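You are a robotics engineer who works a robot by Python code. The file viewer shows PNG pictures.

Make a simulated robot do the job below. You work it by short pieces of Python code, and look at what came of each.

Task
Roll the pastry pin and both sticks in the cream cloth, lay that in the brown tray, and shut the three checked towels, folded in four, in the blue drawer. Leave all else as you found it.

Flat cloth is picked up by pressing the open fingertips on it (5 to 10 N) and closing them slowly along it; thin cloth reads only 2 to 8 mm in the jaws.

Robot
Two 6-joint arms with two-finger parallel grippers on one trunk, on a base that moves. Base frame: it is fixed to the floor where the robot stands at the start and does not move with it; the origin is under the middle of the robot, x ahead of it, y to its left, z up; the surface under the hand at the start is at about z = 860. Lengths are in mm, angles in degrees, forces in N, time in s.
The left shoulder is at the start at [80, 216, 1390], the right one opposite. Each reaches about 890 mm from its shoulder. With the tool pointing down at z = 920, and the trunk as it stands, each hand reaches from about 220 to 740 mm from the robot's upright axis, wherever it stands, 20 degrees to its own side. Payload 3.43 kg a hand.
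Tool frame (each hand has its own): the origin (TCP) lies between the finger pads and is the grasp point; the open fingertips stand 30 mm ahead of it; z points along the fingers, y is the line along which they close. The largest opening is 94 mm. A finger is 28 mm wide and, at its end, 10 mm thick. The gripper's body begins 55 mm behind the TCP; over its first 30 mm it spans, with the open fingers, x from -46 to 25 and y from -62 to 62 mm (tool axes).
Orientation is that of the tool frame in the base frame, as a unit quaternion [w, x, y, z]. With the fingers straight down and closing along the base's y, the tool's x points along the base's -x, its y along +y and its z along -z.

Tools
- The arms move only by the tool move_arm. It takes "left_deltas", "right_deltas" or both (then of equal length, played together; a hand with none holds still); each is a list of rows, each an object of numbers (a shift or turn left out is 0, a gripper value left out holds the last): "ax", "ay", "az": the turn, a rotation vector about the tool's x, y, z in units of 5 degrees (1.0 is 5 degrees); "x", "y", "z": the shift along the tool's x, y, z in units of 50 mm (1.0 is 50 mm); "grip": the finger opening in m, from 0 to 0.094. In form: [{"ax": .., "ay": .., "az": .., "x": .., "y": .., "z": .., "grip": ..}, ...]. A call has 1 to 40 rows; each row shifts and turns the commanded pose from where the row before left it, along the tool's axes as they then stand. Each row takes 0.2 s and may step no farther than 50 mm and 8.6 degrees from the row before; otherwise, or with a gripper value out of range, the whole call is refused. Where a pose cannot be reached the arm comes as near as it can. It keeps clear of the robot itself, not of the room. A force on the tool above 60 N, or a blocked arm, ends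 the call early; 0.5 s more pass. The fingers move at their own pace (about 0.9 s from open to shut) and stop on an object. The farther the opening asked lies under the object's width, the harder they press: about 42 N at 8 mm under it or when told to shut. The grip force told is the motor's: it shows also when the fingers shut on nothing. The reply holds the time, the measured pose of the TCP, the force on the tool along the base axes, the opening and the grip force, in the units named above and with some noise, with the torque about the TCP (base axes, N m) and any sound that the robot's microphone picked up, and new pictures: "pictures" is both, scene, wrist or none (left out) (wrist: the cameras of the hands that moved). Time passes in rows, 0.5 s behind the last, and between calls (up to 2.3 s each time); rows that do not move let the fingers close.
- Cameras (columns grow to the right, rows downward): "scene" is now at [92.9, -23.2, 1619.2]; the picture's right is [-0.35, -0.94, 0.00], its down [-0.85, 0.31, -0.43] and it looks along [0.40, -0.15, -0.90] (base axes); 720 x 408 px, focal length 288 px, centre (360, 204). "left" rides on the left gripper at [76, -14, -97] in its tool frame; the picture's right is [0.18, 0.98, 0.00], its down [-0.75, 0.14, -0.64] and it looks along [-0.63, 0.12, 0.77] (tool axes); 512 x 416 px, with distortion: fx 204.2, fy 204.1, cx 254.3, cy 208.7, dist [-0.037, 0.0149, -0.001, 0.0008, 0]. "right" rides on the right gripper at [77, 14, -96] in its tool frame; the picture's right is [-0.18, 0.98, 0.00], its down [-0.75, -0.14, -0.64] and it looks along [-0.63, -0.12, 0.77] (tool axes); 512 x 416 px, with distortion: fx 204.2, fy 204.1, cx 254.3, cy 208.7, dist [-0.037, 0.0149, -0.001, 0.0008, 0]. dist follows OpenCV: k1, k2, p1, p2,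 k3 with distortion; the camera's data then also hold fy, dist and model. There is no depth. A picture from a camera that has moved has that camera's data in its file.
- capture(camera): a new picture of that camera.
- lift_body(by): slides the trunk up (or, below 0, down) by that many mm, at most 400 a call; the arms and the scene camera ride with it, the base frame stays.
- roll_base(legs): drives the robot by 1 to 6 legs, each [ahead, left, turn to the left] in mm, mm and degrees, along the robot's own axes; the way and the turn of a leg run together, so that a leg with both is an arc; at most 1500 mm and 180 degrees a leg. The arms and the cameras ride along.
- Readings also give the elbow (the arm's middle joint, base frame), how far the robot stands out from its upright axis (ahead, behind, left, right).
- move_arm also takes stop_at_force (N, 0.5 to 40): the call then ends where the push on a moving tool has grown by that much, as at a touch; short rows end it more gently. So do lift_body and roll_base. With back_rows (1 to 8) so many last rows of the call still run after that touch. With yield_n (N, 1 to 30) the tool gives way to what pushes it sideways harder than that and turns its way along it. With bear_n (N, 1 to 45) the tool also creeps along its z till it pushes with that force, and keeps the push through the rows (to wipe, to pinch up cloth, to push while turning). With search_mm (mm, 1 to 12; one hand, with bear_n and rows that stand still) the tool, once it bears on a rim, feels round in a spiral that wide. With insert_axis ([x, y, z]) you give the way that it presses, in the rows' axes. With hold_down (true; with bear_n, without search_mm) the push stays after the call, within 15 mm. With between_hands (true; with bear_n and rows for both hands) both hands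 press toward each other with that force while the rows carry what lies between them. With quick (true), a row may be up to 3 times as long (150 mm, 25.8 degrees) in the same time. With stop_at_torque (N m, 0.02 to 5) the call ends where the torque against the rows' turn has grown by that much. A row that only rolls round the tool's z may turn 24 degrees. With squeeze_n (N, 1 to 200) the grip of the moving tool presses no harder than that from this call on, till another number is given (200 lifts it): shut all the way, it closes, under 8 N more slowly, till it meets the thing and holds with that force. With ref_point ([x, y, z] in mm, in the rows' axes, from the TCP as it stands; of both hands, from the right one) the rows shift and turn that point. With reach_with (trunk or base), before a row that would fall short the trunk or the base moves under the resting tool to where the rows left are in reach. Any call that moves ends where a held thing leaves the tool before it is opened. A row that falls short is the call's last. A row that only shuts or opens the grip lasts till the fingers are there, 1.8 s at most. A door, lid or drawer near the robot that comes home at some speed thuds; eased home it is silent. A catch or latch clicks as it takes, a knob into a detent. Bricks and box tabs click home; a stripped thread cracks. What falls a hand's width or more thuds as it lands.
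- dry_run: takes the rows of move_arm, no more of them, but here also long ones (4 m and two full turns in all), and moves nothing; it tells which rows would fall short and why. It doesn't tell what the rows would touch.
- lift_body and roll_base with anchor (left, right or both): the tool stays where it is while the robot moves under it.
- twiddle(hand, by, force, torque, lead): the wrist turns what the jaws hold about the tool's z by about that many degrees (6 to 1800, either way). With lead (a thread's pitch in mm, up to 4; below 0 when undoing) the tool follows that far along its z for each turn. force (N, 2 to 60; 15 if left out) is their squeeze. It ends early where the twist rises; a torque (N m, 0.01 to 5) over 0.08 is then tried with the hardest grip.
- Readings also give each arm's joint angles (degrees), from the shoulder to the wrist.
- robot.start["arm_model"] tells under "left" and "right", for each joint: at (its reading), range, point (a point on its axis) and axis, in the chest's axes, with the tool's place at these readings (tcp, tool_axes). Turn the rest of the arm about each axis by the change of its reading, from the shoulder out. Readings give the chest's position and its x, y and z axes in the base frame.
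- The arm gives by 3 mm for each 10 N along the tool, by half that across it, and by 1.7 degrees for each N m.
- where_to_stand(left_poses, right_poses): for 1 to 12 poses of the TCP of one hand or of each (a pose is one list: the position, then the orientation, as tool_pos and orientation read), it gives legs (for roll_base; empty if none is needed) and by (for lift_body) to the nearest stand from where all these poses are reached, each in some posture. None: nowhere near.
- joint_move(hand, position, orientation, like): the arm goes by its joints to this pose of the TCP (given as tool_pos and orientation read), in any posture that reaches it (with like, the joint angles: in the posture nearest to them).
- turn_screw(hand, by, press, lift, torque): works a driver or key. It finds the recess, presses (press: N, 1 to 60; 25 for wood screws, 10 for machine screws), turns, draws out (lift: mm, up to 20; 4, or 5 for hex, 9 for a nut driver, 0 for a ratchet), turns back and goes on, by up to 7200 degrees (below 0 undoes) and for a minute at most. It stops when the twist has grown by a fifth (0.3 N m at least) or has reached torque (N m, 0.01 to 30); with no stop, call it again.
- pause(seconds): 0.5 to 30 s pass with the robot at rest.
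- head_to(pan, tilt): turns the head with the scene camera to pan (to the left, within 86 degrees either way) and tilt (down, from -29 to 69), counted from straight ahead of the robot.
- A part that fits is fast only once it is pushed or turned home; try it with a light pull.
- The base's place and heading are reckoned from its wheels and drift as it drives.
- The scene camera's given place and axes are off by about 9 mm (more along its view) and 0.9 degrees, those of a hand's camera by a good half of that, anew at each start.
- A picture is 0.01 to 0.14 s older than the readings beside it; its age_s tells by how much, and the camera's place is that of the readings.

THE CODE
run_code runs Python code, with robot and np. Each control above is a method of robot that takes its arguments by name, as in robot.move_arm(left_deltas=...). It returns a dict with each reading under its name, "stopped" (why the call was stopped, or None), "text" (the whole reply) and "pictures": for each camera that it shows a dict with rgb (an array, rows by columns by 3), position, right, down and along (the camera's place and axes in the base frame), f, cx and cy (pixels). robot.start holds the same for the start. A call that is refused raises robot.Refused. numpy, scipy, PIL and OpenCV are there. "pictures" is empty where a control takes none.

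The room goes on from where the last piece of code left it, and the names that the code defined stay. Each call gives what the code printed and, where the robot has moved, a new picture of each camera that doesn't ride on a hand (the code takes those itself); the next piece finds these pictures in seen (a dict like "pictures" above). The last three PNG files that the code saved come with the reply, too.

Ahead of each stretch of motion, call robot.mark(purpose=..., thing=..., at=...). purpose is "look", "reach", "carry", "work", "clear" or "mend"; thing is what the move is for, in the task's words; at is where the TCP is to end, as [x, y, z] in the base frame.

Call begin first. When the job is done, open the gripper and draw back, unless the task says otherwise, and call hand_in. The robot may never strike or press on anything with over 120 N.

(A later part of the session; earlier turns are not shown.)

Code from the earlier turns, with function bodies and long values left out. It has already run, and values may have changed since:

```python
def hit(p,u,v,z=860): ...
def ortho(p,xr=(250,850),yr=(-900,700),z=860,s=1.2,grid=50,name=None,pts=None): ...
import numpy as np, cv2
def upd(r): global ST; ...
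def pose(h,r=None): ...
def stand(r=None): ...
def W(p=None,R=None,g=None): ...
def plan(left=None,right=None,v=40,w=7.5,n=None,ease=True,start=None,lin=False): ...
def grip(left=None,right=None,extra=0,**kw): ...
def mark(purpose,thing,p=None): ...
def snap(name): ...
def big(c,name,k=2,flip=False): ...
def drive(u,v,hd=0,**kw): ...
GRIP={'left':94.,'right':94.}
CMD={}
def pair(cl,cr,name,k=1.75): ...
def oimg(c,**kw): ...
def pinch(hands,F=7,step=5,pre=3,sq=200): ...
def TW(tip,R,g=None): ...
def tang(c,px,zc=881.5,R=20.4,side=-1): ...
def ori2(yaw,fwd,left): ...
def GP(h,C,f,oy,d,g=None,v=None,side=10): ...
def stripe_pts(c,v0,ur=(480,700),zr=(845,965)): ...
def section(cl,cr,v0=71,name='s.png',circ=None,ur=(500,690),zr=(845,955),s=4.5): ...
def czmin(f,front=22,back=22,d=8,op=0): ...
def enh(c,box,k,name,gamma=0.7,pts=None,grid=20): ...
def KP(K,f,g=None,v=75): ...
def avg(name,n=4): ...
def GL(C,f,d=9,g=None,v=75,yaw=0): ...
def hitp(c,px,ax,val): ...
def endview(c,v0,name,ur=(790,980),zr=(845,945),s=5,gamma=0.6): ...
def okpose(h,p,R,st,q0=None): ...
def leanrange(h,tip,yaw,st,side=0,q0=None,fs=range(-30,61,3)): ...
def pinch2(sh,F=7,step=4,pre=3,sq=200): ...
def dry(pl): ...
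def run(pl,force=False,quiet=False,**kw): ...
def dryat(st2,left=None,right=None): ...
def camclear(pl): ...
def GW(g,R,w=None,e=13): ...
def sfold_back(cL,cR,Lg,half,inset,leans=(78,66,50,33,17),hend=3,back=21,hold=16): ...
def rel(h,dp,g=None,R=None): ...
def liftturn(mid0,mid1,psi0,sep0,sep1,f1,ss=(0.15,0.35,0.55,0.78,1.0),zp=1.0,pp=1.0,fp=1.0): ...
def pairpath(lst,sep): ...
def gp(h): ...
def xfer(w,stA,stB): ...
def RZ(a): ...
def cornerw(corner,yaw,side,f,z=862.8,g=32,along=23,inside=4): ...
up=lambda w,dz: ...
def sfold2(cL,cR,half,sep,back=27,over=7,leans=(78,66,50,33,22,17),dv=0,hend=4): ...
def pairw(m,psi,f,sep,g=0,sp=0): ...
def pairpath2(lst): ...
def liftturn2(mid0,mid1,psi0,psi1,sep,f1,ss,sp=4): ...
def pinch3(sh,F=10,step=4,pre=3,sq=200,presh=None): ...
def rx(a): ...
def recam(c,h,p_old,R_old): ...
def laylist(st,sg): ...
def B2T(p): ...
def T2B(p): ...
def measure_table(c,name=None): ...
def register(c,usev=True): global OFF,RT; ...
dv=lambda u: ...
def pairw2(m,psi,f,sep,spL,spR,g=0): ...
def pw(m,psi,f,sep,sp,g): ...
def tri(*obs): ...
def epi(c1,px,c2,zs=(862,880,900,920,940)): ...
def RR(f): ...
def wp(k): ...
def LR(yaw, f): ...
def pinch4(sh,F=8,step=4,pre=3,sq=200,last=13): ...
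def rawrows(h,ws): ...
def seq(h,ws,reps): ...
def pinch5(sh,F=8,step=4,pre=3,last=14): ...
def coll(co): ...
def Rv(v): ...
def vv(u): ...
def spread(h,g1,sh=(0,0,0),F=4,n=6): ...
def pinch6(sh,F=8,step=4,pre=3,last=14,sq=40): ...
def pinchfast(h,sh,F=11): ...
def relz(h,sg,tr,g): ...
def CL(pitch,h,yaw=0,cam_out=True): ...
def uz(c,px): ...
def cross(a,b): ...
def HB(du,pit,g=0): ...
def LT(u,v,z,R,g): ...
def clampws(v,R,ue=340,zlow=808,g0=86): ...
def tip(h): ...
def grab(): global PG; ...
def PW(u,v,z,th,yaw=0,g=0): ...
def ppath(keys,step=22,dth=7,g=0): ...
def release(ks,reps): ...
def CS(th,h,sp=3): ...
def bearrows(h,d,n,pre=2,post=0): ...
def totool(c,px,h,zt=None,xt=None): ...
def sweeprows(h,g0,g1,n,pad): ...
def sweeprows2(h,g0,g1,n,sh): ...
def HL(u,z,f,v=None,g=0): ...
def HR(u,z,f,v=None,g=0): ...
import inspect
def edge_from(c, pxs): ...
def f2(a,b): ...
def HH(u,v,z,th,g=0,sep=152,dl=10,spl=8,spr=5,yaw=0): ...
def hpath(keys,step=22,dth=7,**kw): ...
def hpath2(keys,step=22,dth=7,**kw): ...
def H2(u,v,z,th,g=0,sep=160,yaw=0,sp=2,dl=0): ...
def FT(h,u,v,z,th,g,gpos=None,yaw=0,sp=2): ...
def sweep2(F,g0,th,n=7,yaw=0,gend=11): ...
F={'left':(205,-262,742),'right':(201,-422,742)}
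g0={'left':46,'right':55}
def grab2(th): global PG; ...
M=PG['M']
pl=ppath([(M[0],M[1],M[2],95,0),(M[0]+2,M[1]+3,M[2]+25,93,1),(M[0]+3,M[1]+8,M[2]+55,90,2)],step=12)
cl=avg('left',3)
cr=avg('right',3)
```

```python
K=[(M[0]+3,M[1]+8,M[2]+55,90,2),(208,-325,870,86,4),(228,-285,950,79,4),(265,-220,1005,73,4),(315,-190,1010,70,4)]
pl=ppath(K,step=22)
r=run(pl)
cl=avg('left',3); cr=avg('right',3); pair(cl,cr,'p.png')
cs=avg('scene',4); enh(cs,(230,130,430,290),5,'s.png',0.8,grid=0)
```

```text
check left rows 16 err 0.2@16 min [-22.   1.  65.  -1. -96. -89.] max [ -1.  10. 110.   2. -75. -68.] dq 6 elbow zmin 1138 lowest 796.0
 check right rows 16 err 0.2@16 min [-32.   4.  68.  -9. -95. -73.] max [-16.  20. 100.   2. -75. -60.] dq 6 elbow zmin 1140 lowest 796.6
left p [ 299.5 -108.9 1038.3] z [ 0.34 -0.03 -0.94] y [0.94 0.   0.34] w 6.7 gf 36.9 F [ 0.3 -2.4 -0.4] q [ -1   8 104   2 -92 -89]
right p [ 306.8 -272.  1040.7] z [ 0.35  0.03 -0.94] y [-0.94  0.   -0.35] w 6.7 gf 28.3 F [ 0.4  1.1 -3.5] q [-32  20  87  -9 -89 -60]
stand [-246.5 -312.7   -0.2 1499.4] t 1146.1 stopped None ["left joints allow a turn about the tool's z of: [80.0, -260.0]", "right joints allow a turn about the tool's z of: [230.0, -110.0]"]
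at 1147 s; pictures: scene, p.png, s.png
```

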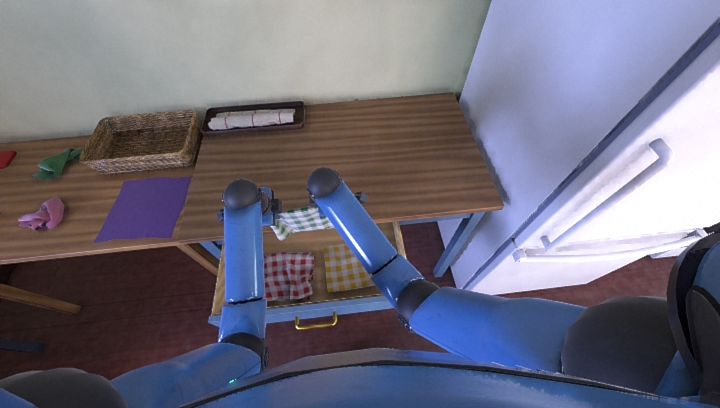

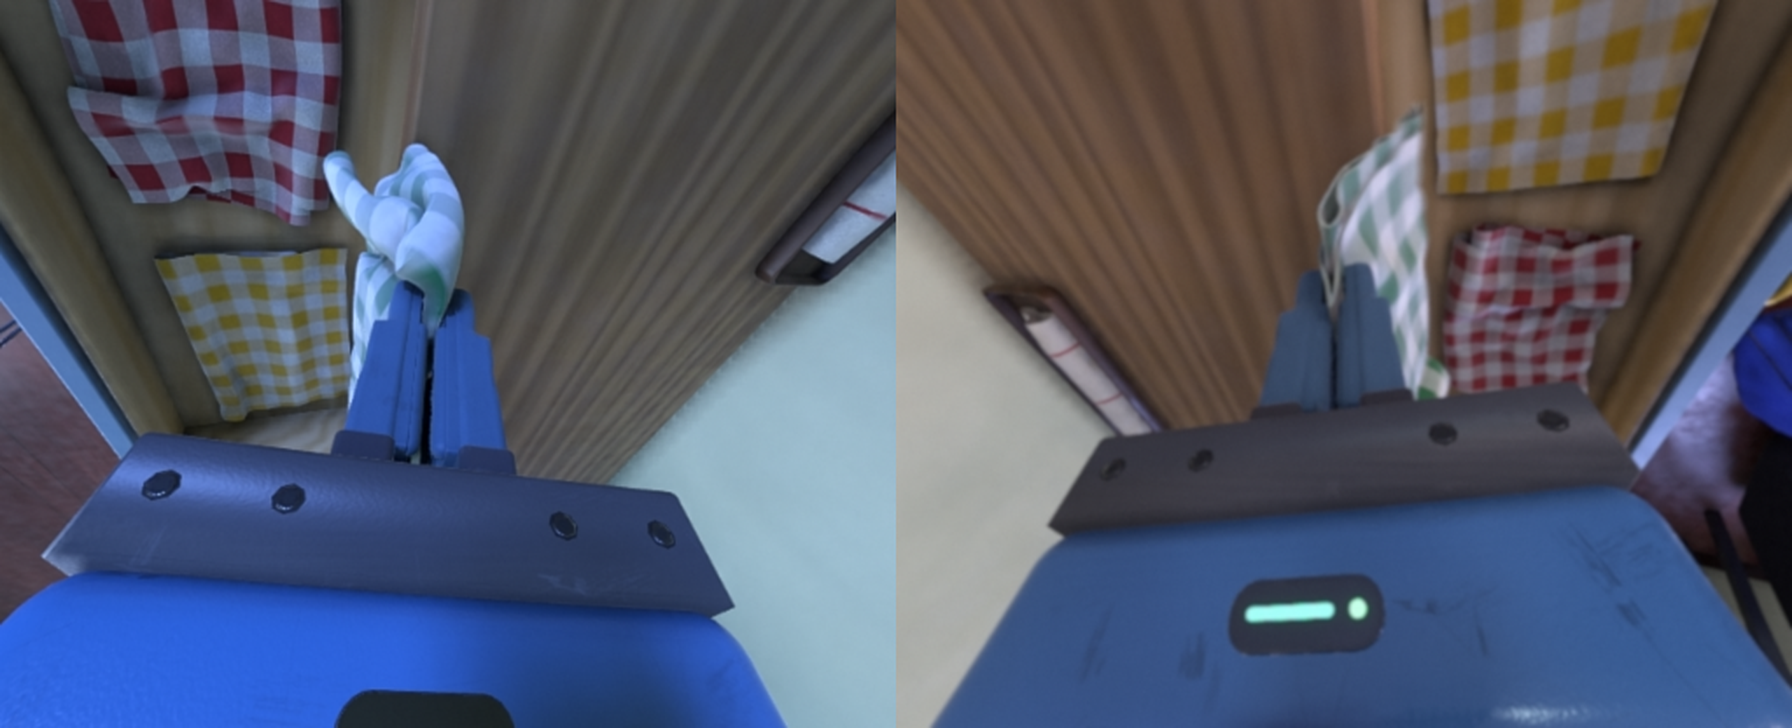

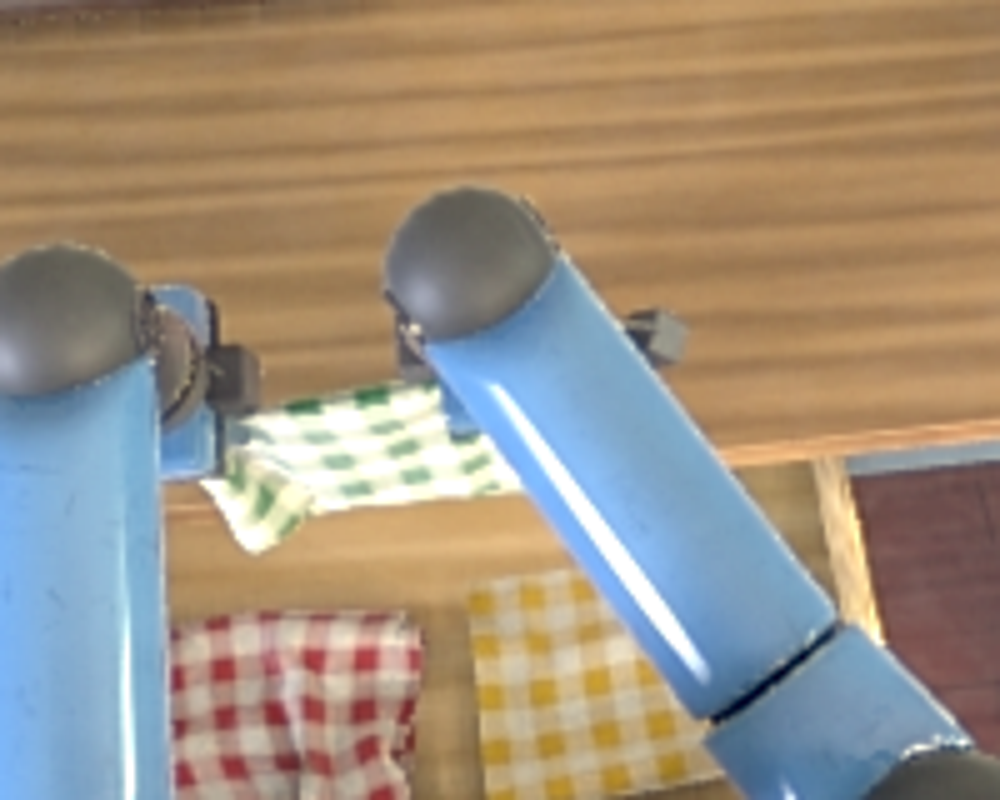

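```python
_=enh(cl,(160,60,300,260),5,'a.png',0.9); _=enh(cr,(210,40,350,250),5,'b.png',0.8)
print(tip('left'),tip('right'))
```

```text
[ 309.83577219 -109.88560465 1010.1469772 ] [ 317.21691556 -271.02011131 1012.57676707]
at 1147 s; pictures: a.png, b.png
```

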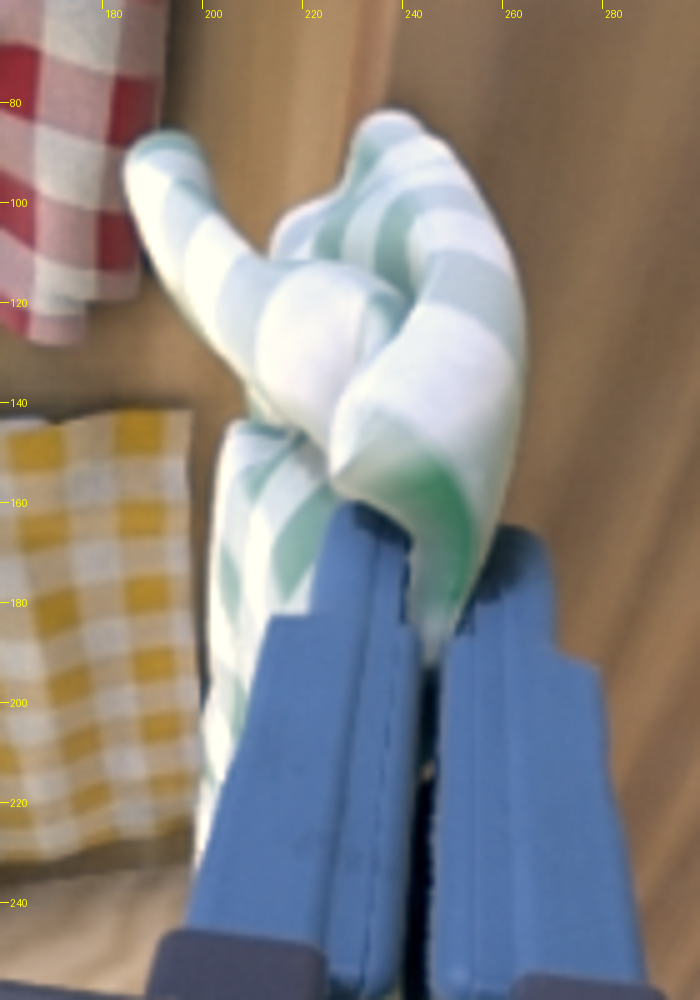

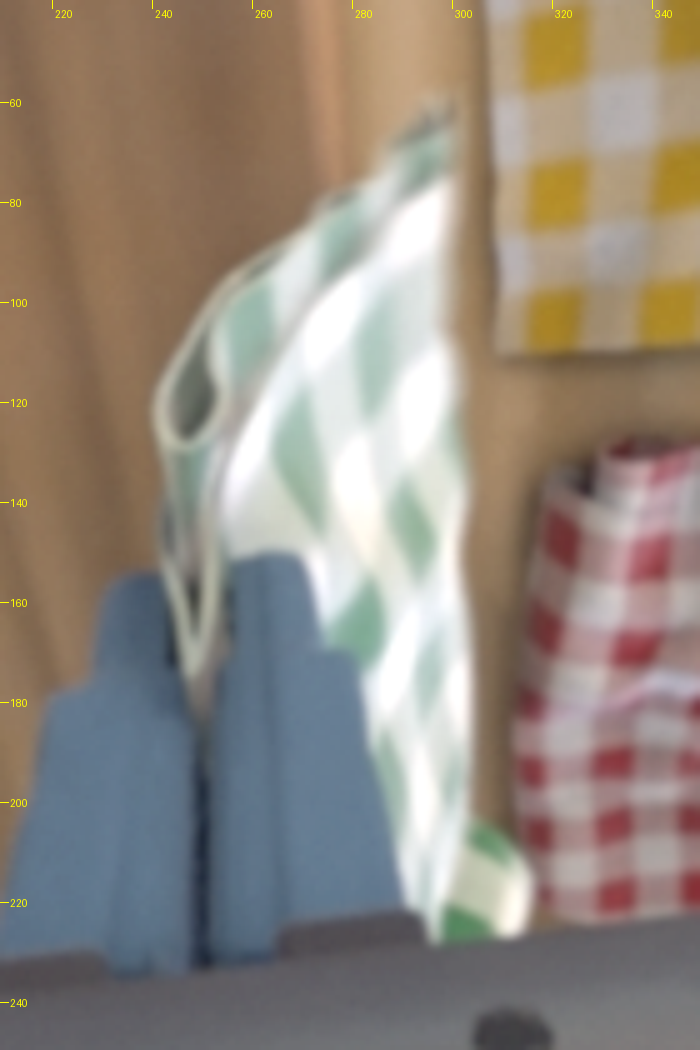

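```python
print(tri((cl,(190,89)),(cs,(230+255/5,130+545/5))))
print(tri((cr,(313,220)),(cs,(230+255/5,130+545/5))))
for z in (830,845,860,875):
    print(z,'L far',hit(cl,237,83,z).round(),'R far',hit(cr,298,61,z).round(),'R near',hit(cr,299,76,z).round(), 'scene hem',hit(cs,230+420/5,130+502/5,z).round())
# table edge
print(hit(cl,232,60,860).round(),hit(cl,238,20,860).round(),hit(cr,274,70,860).round(),hit(cr,268,10,860).round())
```

```text
(array([292.7, -93.1, 879.6]), [4.8, 4.8])
(array([291.8, -98.3, 889.9]), [0.1, 0.1])
830 L far [353. -89. 830.] R far [ 319. -308.  830.] R near [ 318. -292.  830.] scene hem [ 341. -199.  830.]
845 L far [348. -86. 845.] R far [ 316. -310.  845.] R near [ 315. -295.  845.] scene hem [ 333. -200.  845.]
860 L far [343. -83. 860.] R far [ 313. -312.  860.] R near [ 312. -298.  860.] scene hem [ 325. -202.  860.]
875 L far [339. -80. 875.] R far [ 310. -314.  875.] R near [ 309. -301.  875.] scene hem [ 317. -204.  875.]
[335. -62. 860.] [337. -29. 860.] [ 340. -307.  860.] [ 340. -358.  860.]
at 1147 s; pictures: none, as the robot has not moved
```

```python
K=[(315,-190,1010,70,4),(328,-190,990,70,4),(362,-190,972,68,4),(402,-190,942,66,4),(434,-190,903,64,4),(448,-190,874,62,4)]
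pl=ppath(K,step=16)
r=run(pl)
cl=avg('left',3); cr=avg('right',3); pair(cl,cr,'p.png')
cs=avg('scene',4); enh(cs,(230,130,430,290),5,'s.png',0.8,grid=0)
```

```text
Traceback (most recent call last):
  File "code439", line 3, in <module>
    r=run(pl)
  File "code95", line 6, in run
    raise RuntimeError('dry: '+d['text'][:700])
RuntimeError: dry: right hand would fall short: row 13, 14 (row 13: the arm is stretched; short by 14.0 mm and 1.0 degrees; the last pose is in reach with the trunk moved by -150.0 mm; with reach_with the robot looks for a place from which the rows are in reach)
at 1147 s; pictures: scene
```

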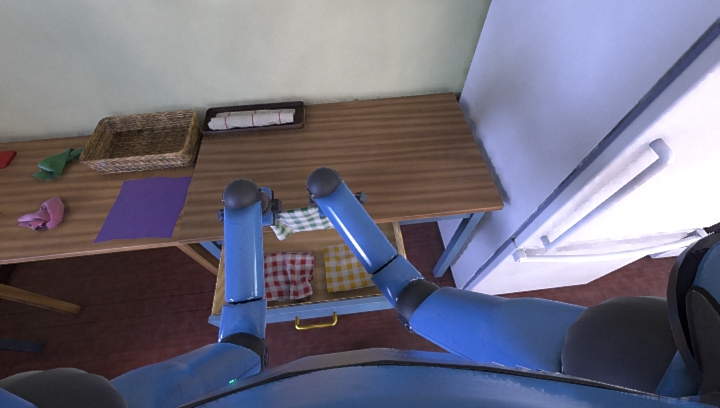

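```python
upd(robot.lift_body(by=-25)); 
for h in ('left','right'): CMD[h]=(CMD[h][0]+np.array([0,0,-25.]),CMD[h][1])
print(tip('left'),tip('right'),stand())
K=[(315,-190,985,70,4),(362,-190,972,66,4),(402,-190,942,61,4),(434,-190,903,56,4),(448,-190,874,53,4)]
pl=ppath(K,step=16)
r=run(pl)
cl=avg('left',3); cr=avg('right',3); pair(cl,cr,'p.png')
cs=avg('scene',4); enh(cs,(230,130,430,290),5,'s.png',0.8,grid=0)
```

```text
[ 310.04626698 -109.81015967  984.7469772 ] [ 317.12954962 -270.90890343  987.87676707] (np.float64(-246.0214398357684), np.float64(-312.32722121363724), np.float64(-0.15071506970146317), np.float64(1474.8999999999999))
 check left rows 13 err 0.1@1 min [ -1.   8.  60.   2. -92. -91.] max [ -0.  21. 104.   2. -43. -89.] dq 5 elbow zmin 1121 lowest 865.2
 check right rows 13 err 0.1@1 min [-32.  20.  29. -25. -89. -61.] max [-28.  39.  87.  -9. -36. -47.] dq 8 elbow zmin 1148 lowest 870.0
left p [ 428.4 -109.5  897.2] z [ 0.61 -0.04 -0.79] y [0.79 0.   0.61] w 7.2 gf 38.3 F [-0.2 -1.1  3.2] q [  0  21  60   3 -43 -91]
right p [ 433.4 -270.5  898.9] z [ 0.6   0.04 -0.8 ] y [-0.8 -0.  -0.6] w 6.7 gf 28.1 F [-0.3  0.3 -2.8] q [-28  40  28 -25 -35 -47]
stand [-246.  -312.4   -0.2 1475. ] t 1152.0 stopped None ["left joints allow a turn about the tool's z of: [80.0, -260.0]", "right joints allow a turn about the tool's z of: [220.0, -120.0]"]
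at 1152 s; pictures: scene, p.png, s.png
```

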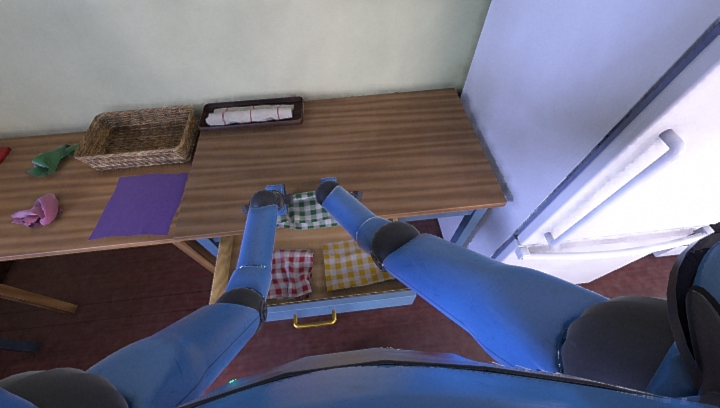

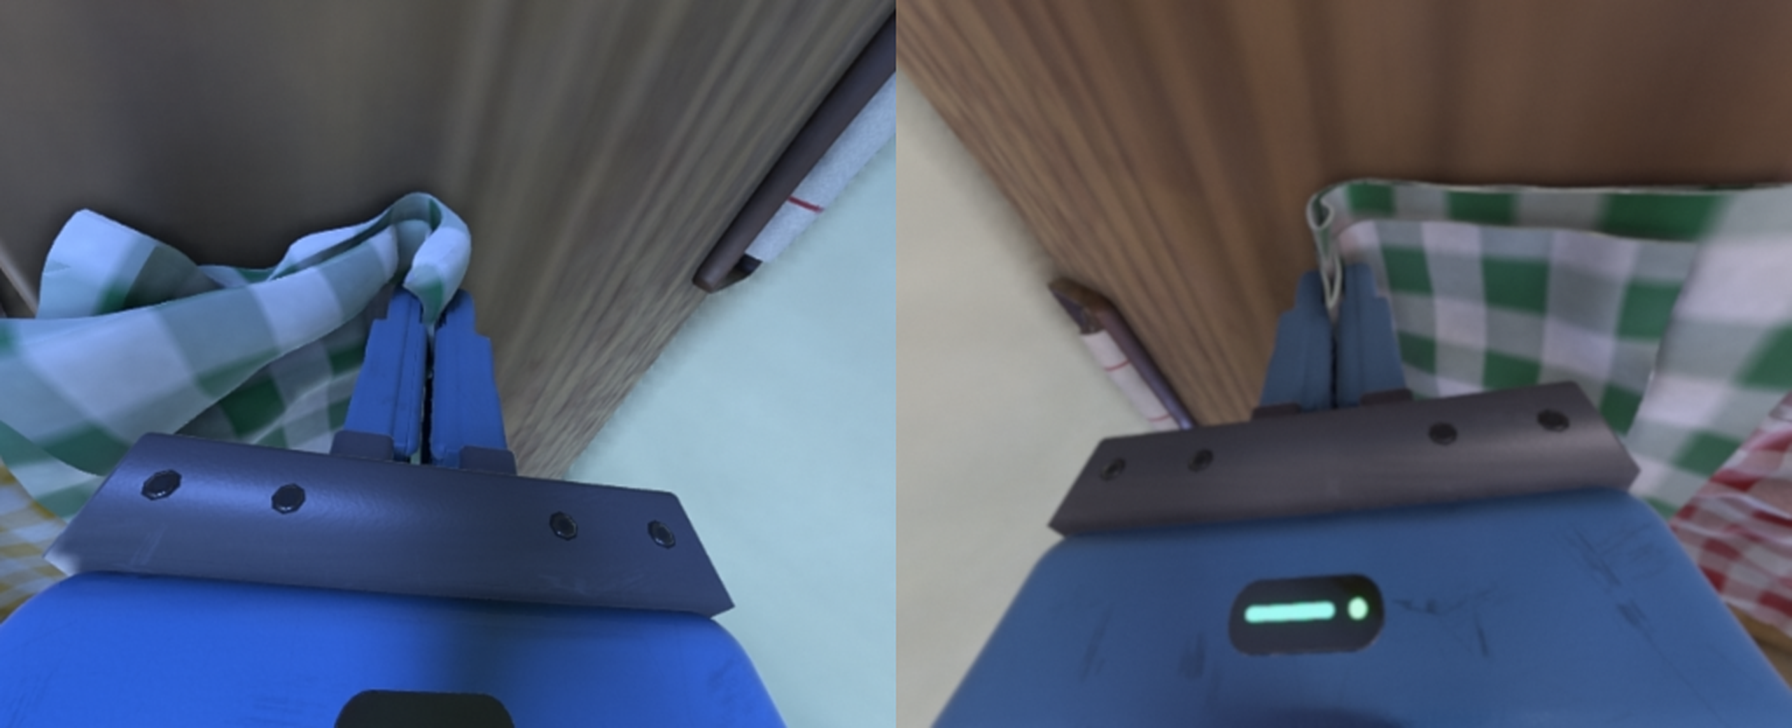

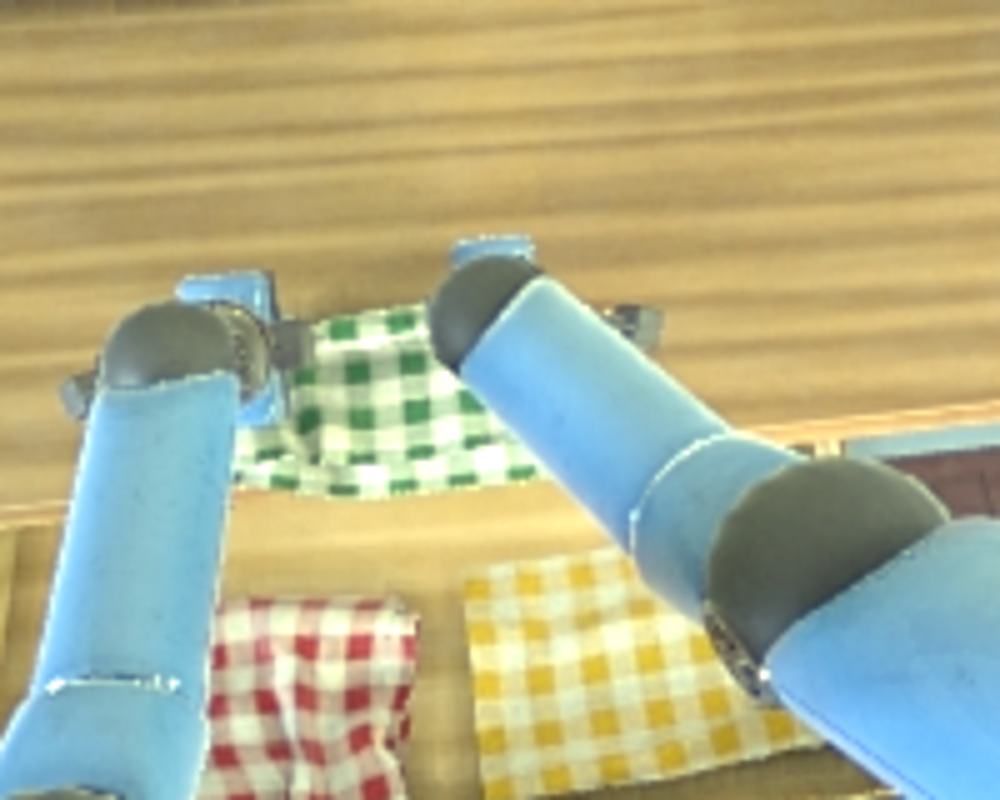

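```python
cs=avg('scene',8)
_=ortho(cs,(260,520),(-380,0),z=864,s=3,grid=20,name='a.png')
_=ortho(cl,(260,520),(-300,0),z=864,s=3,grid=20,name='b.png')
_=ortho(cr,(260,520),(-380,-80),z=864,s=3,grid=20,name='c.png')
```

```text
at 1152 s; pictures: a.png, b.png, c.png
```

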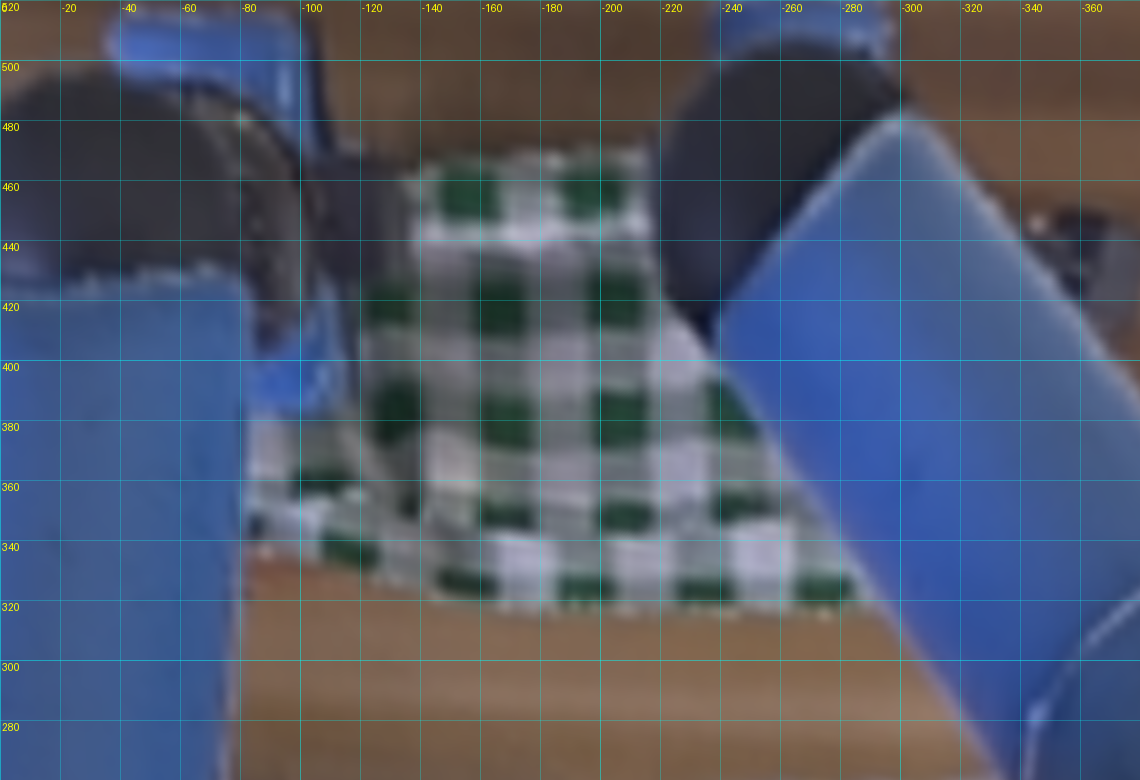

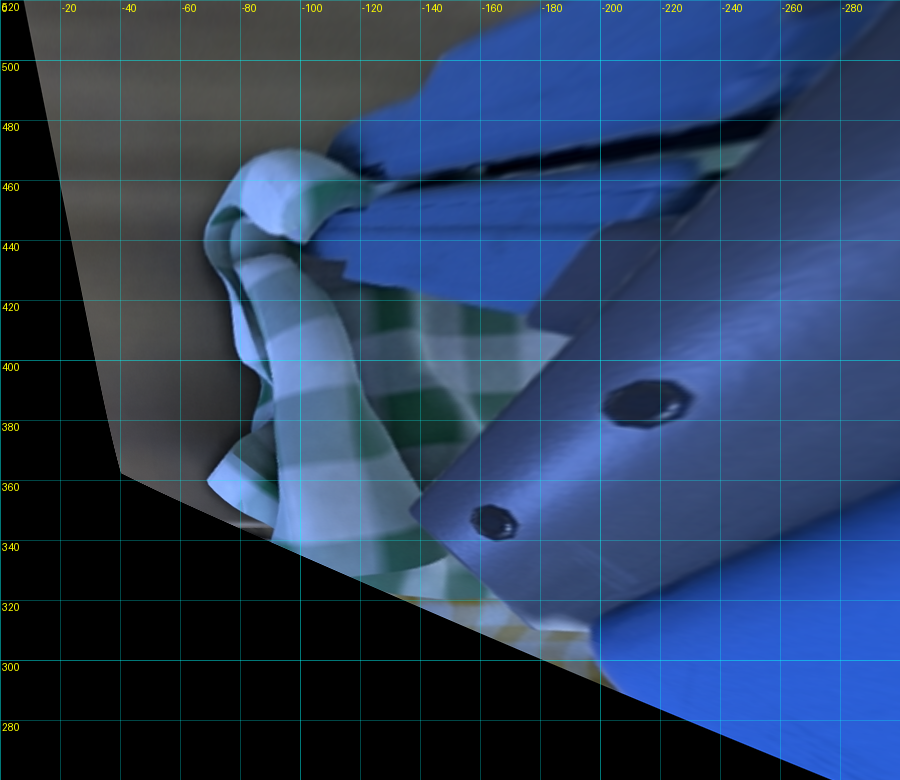

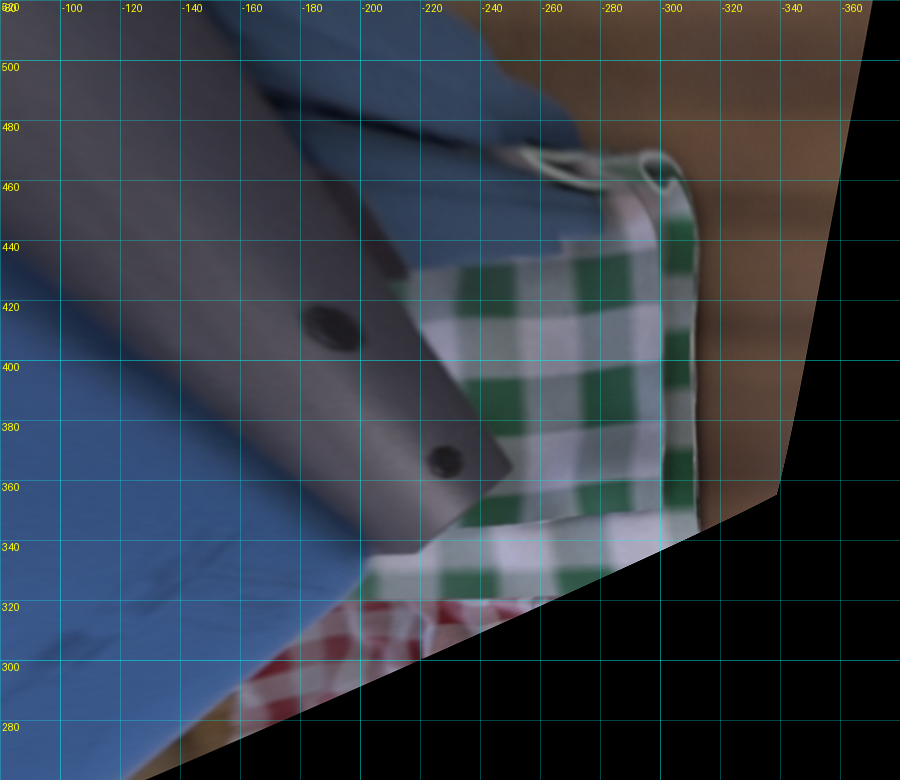

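```python
grab2(53)
mark('carry','green checked towel',[420,-190,897])
K=[(448,-190,874,53,0),(428,-190,912,56,1),(385,-190,960,61,3),(338,-190,984,66,5),(330,-190,978,66,6),(358,-190,964,64,7),(394,-190,937,60,7),(424,-190,902,56,7),(438,-190,874,53,7)]
pl=ppath(K,step=18)
r=run(pl)
print(tip('left'),tip('right'))
cl=avg('left',3); cr=avg('right',3); cs=avg('scene',8)
_=ortho(cs,(260,520),(-380,0),z=864,s=3,grid=20,name='a.png')
_=ortho(cl,(260,520),(-300,0),z=864,s=3,grid=20,name='b.png')
_=ortho(cr,(260,520),(-380,-80),z=864,s=3,grid=20,name='c.png')
```

```text
[ 448. -190.  874.] 53 [ -5.3 159.9  -4.8]
 check left rows 19 err 0.0@2 min [ -3.   7.  60.  -6. -86. -91.] max [ -0.  21. 103.   3. -43. -78.] dq 6 elbow zmin 1119 lowest 865.2
 check right rows 19 err 0.1@2 min [-30.  20.  27. -25. -81. -69.] max [-26.  40.  84.  -6. -35. -47.] dq 10 elbow zmin 1148 lowest 868.6
left p [ 407.4 -112.2  897.5] z [ 0.6   0.04 -0.8 ] y [0.79 0.1  0.6 ] w 7.2 gf 37.6 F [ 1.8 -0.4  3. ] q [ -3  17  66  -6 -46 -78]
right p [ 431.7 -272.4  901.2] z [ 0.59  0.11 -0.8 ] y [-0.79 -0.09 -0.6 ] w 6.5 gf 28.2 F [ 1.2 -1.2 -4. ] q [-26  36  34 -16 -36 -61]
stand [-247.2 -312.8   -0.2 1475. ] t 1156.3 stopped None ["left joints allow a turn about the tool's z of: [90.0, -250.0]", "right joints allow a turn about the tool's z of: [230.0, -110.0]"]
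[ 425.47085498 -111.0374158   873.58436811] [ 449.39894208 -269.23640252  877.21272089]
at 1156 s; pictures: scene, a.png, b.png, c.png
```

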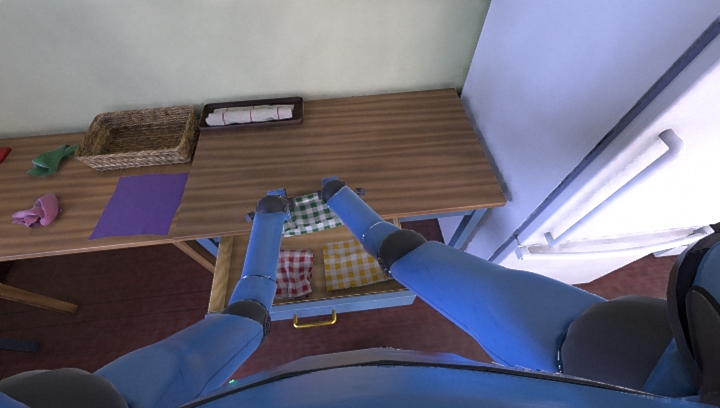

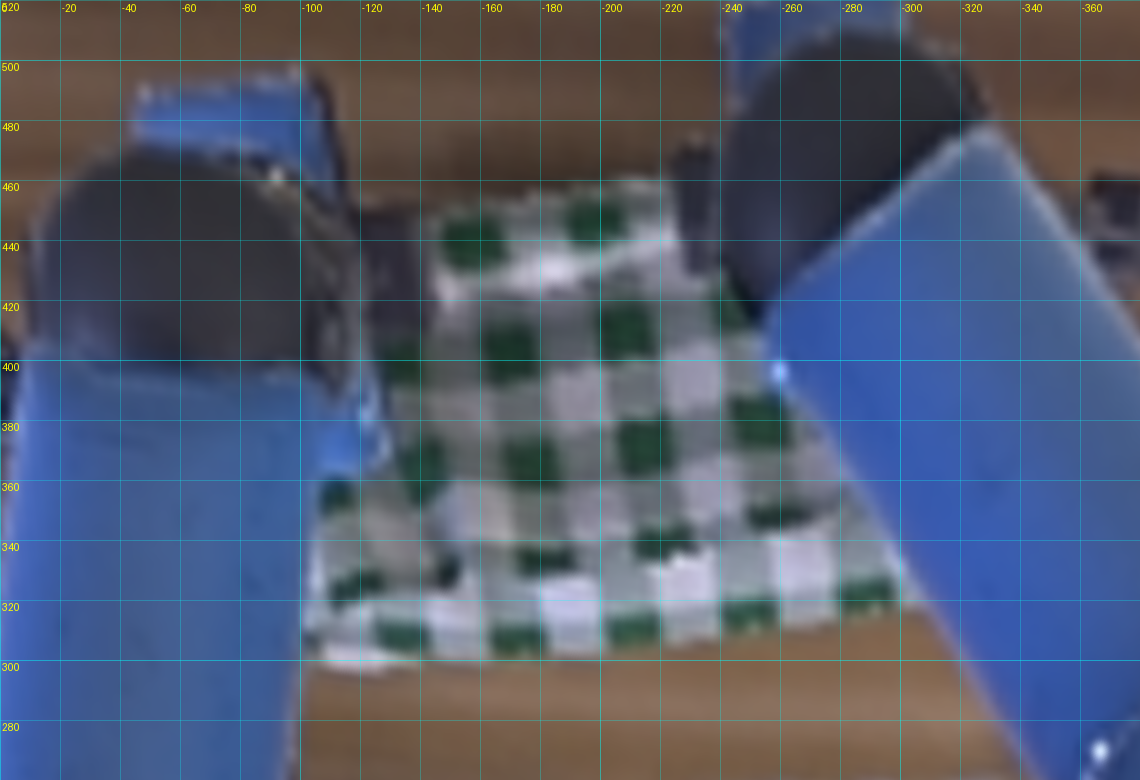

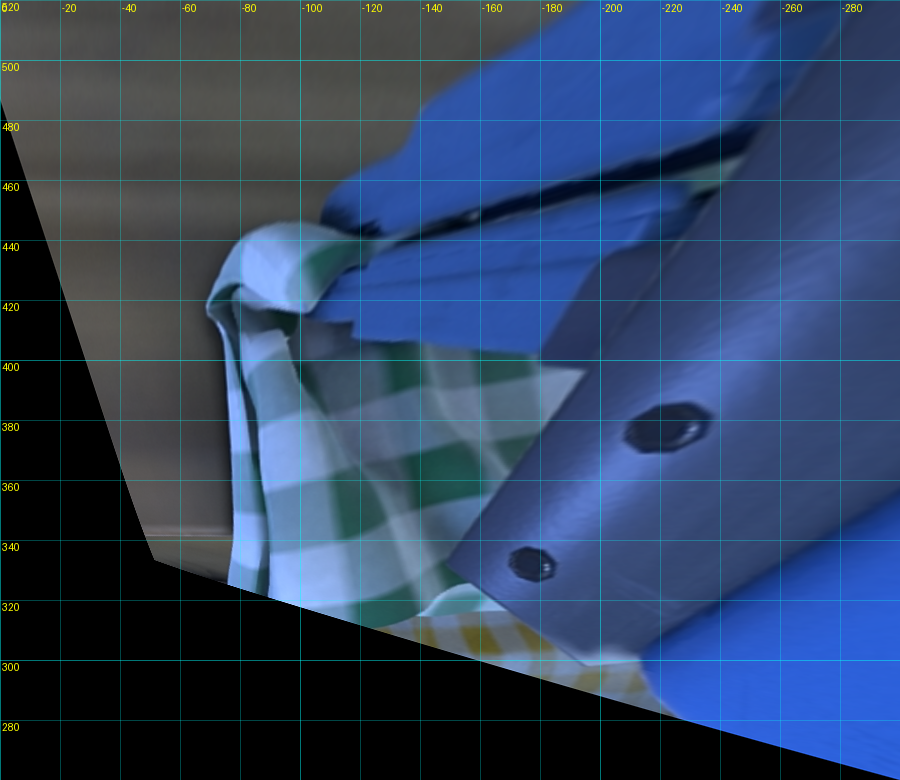

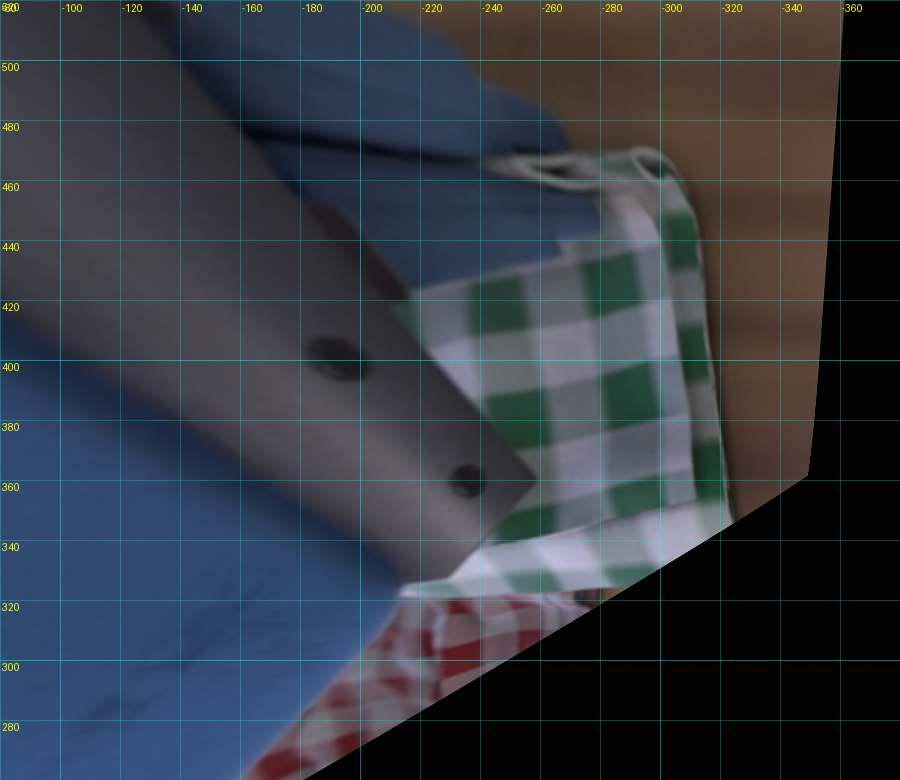

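```python
p,R=CMD['left']
pl={'left':seq('left',[W(p+np.array([17,1,-1.]),RZ(-4)@R,0)],[3])}
r=run(pl)
print(tip('left'),tip('right'))
cl=avg('left',3); cr=avg('right',3); cs=avg('scene',8)
_=ortho(cs,(260,520),(-380,0),z=864,s=3,grid=20,name='a.png')
_=ortho(cl,(260,520),(-300,0),z=864,s=3,grid=20,name='b.png')
```

```text
check left rows 3 err 0.0@0 min [ -3.  17.  60.  -6. -46. -86.] max [ -1.  20.  65.  -1. -43. -78.] dq 2 elbow zmin 1139 lowest 864.2
left p [ 424.2 -110.9  896.7] z [ 0.6  0.  -0.8] y [0.8  0.04 0.6 ] w 7.2 gf 37.9 F [-3.9 -1.2  8.6] q [ -2  20  60  -2 -44 -85]
right p [ 431.1 -272.6  901.2] z [ 0.59  0.11 -0.8 ] y [-0.79 -0.09 -0.6 ] w 6.5 gf 28.1 F [ 1.1 -1.4 -4.3] q [-26  36  34 -16 -36 -61]
stand [-247.5 -313.    -0.2 1475. ] t 1157.2 stopped None ["left joints allow a turn about the tool's z of: [80.0, -250.0]"]
[ 442.22280907 -110.75303073  872.73885691] [ 448.8786656  -269.37537149  877.21272089]
at 1157 s; pictures: scene, a.png, b.png
```

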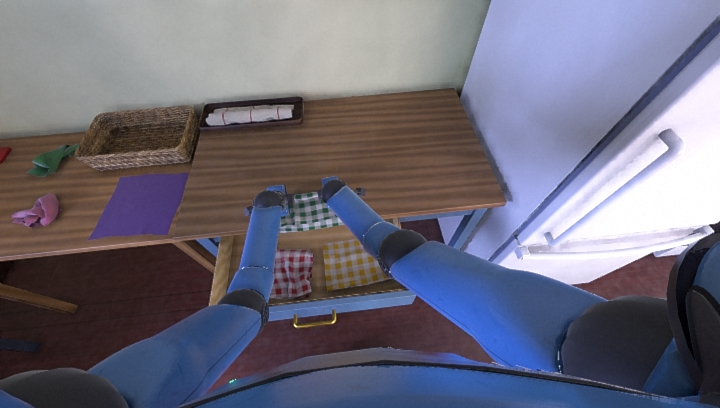

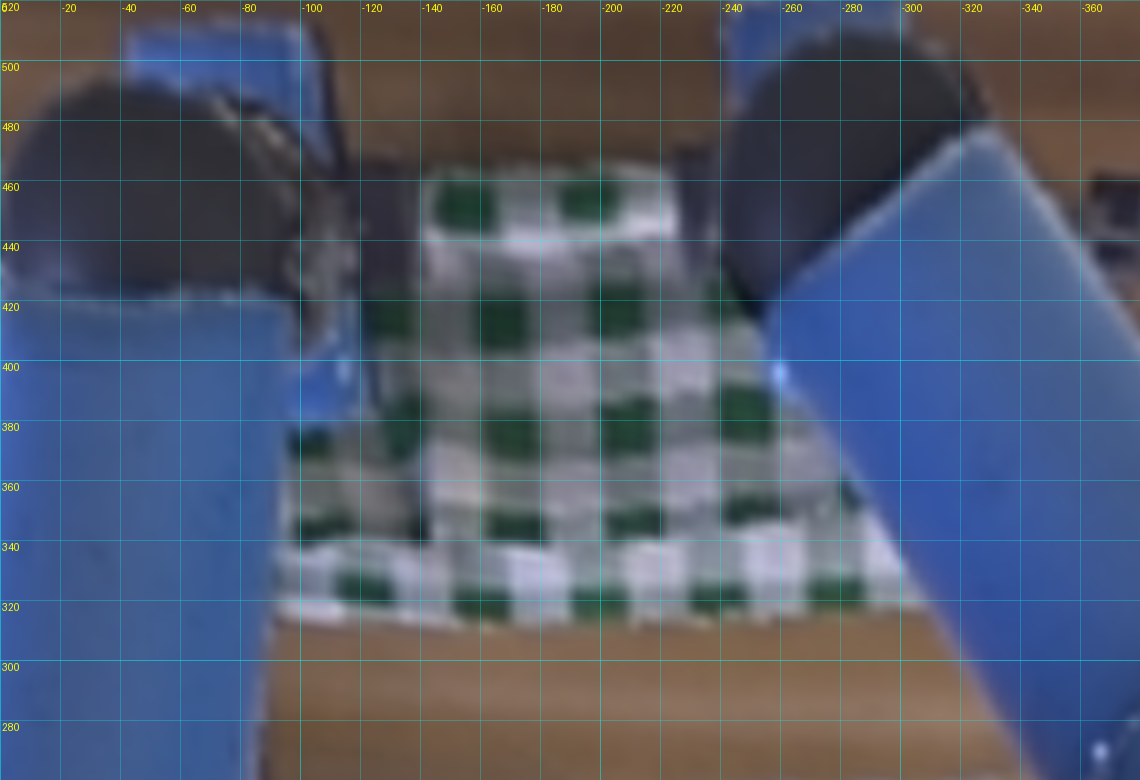

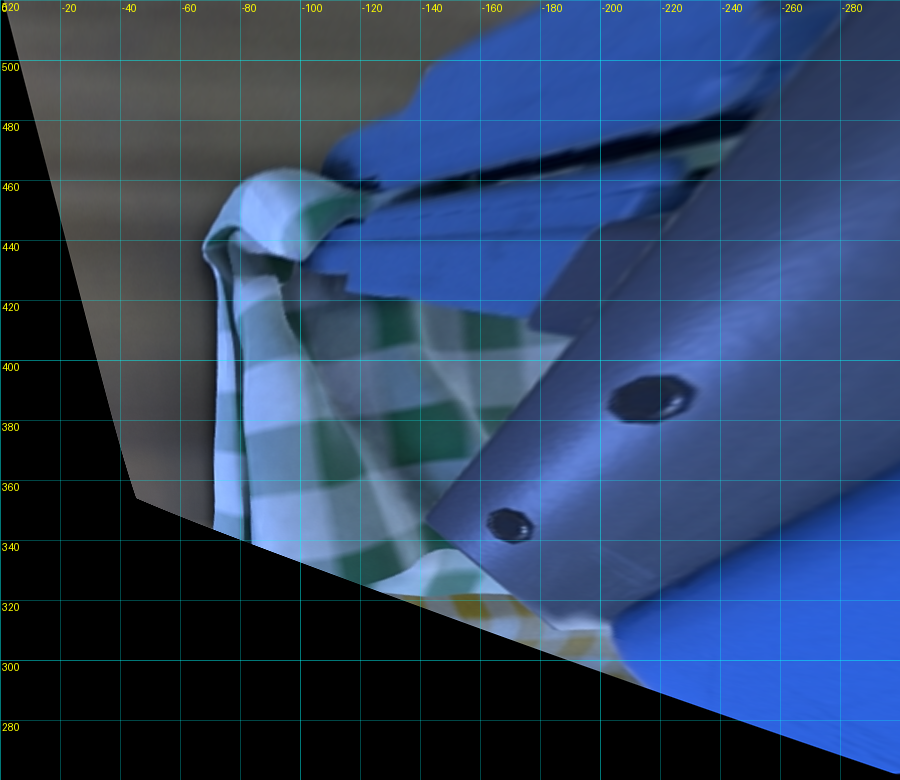

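```python
mark('clear','green checked towel',[400,-200,950])
pl={}
for h in ('left','right'):
    p,R=CMD[h]; f=R[:,1]*np.sign(R[0,1])
    pl[h]=seq(h,[W(p+f*2+[0,0,1],R,12),W(p+f*10+[0,0,2],R,28),W(p+f*13+[0,0,4],R,34),W(p+f*13-R[:,2]*30+[4,0,12],R,40)],[1,2,1,2])
r=run(pl,quiet=True)
mark('reach','yellow checked towel',[170,-342,830])
w1=H2(345,-250,945,66,g=46); w2=H2(215,-325,895,85,g=50); w3=H2(165,-342,815,94,g=52,yaw=-1)
pl=plan(left=[w1['left'],w2['left'],w3['left']],right=[w1['right'],w2['right'],w3['right']],v=32)
r=run(pl)
cl=avg('left',3); cr=avg('right',3); cs=avg('scene',8); pair(cl,cr,'p.png')
_=ortho(cs,(260,520),(-380,0),z=864,s=3,grid=20,name='a.png')
```

```text
check left rows 13 err 0.0@2 min [-24.   4.  71.  -2. -93. -86.] max [ -1.  18.  96.   3. -52. -67.] dq 7 elbow zmin 1117 lowest 812.0
 check right rows 13 err 0.0@2 min [-26.   1.  52. -13. -94. -73.] max [-16.  31.  96.   3. -47. -65.] dq 9 elbow zmin 1114 lowest 812.0
left p [ 169.1 -261.8  844.4] z [-0.07 -0.03 -1.  ] y [ 1.   -0.01 -0.07] w 51.4 gf 0.0 F [-0.1  0.1  0.6] q [-24   5  79   3 -87 -66]
right p [ 165.3 -422.4  846.6] z [-0.07  0.03 -1.  ] y [-1.    0.02  0.07] w 51.4 gf 0.0 F [2.8 2.3 1.1] q [-16   2  84   3 -89 -73]
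stand [-245.5 -312.4   -0.2 1475. ] t 1162.7 stopped None ["left joints allow a turn about the tool's z of: [100.0, -230.0]", "right joints allow a turn about the tool's z of: [240.0, -100.0]"]
at 1163 s; pictures: scene, p.png, a.png
```

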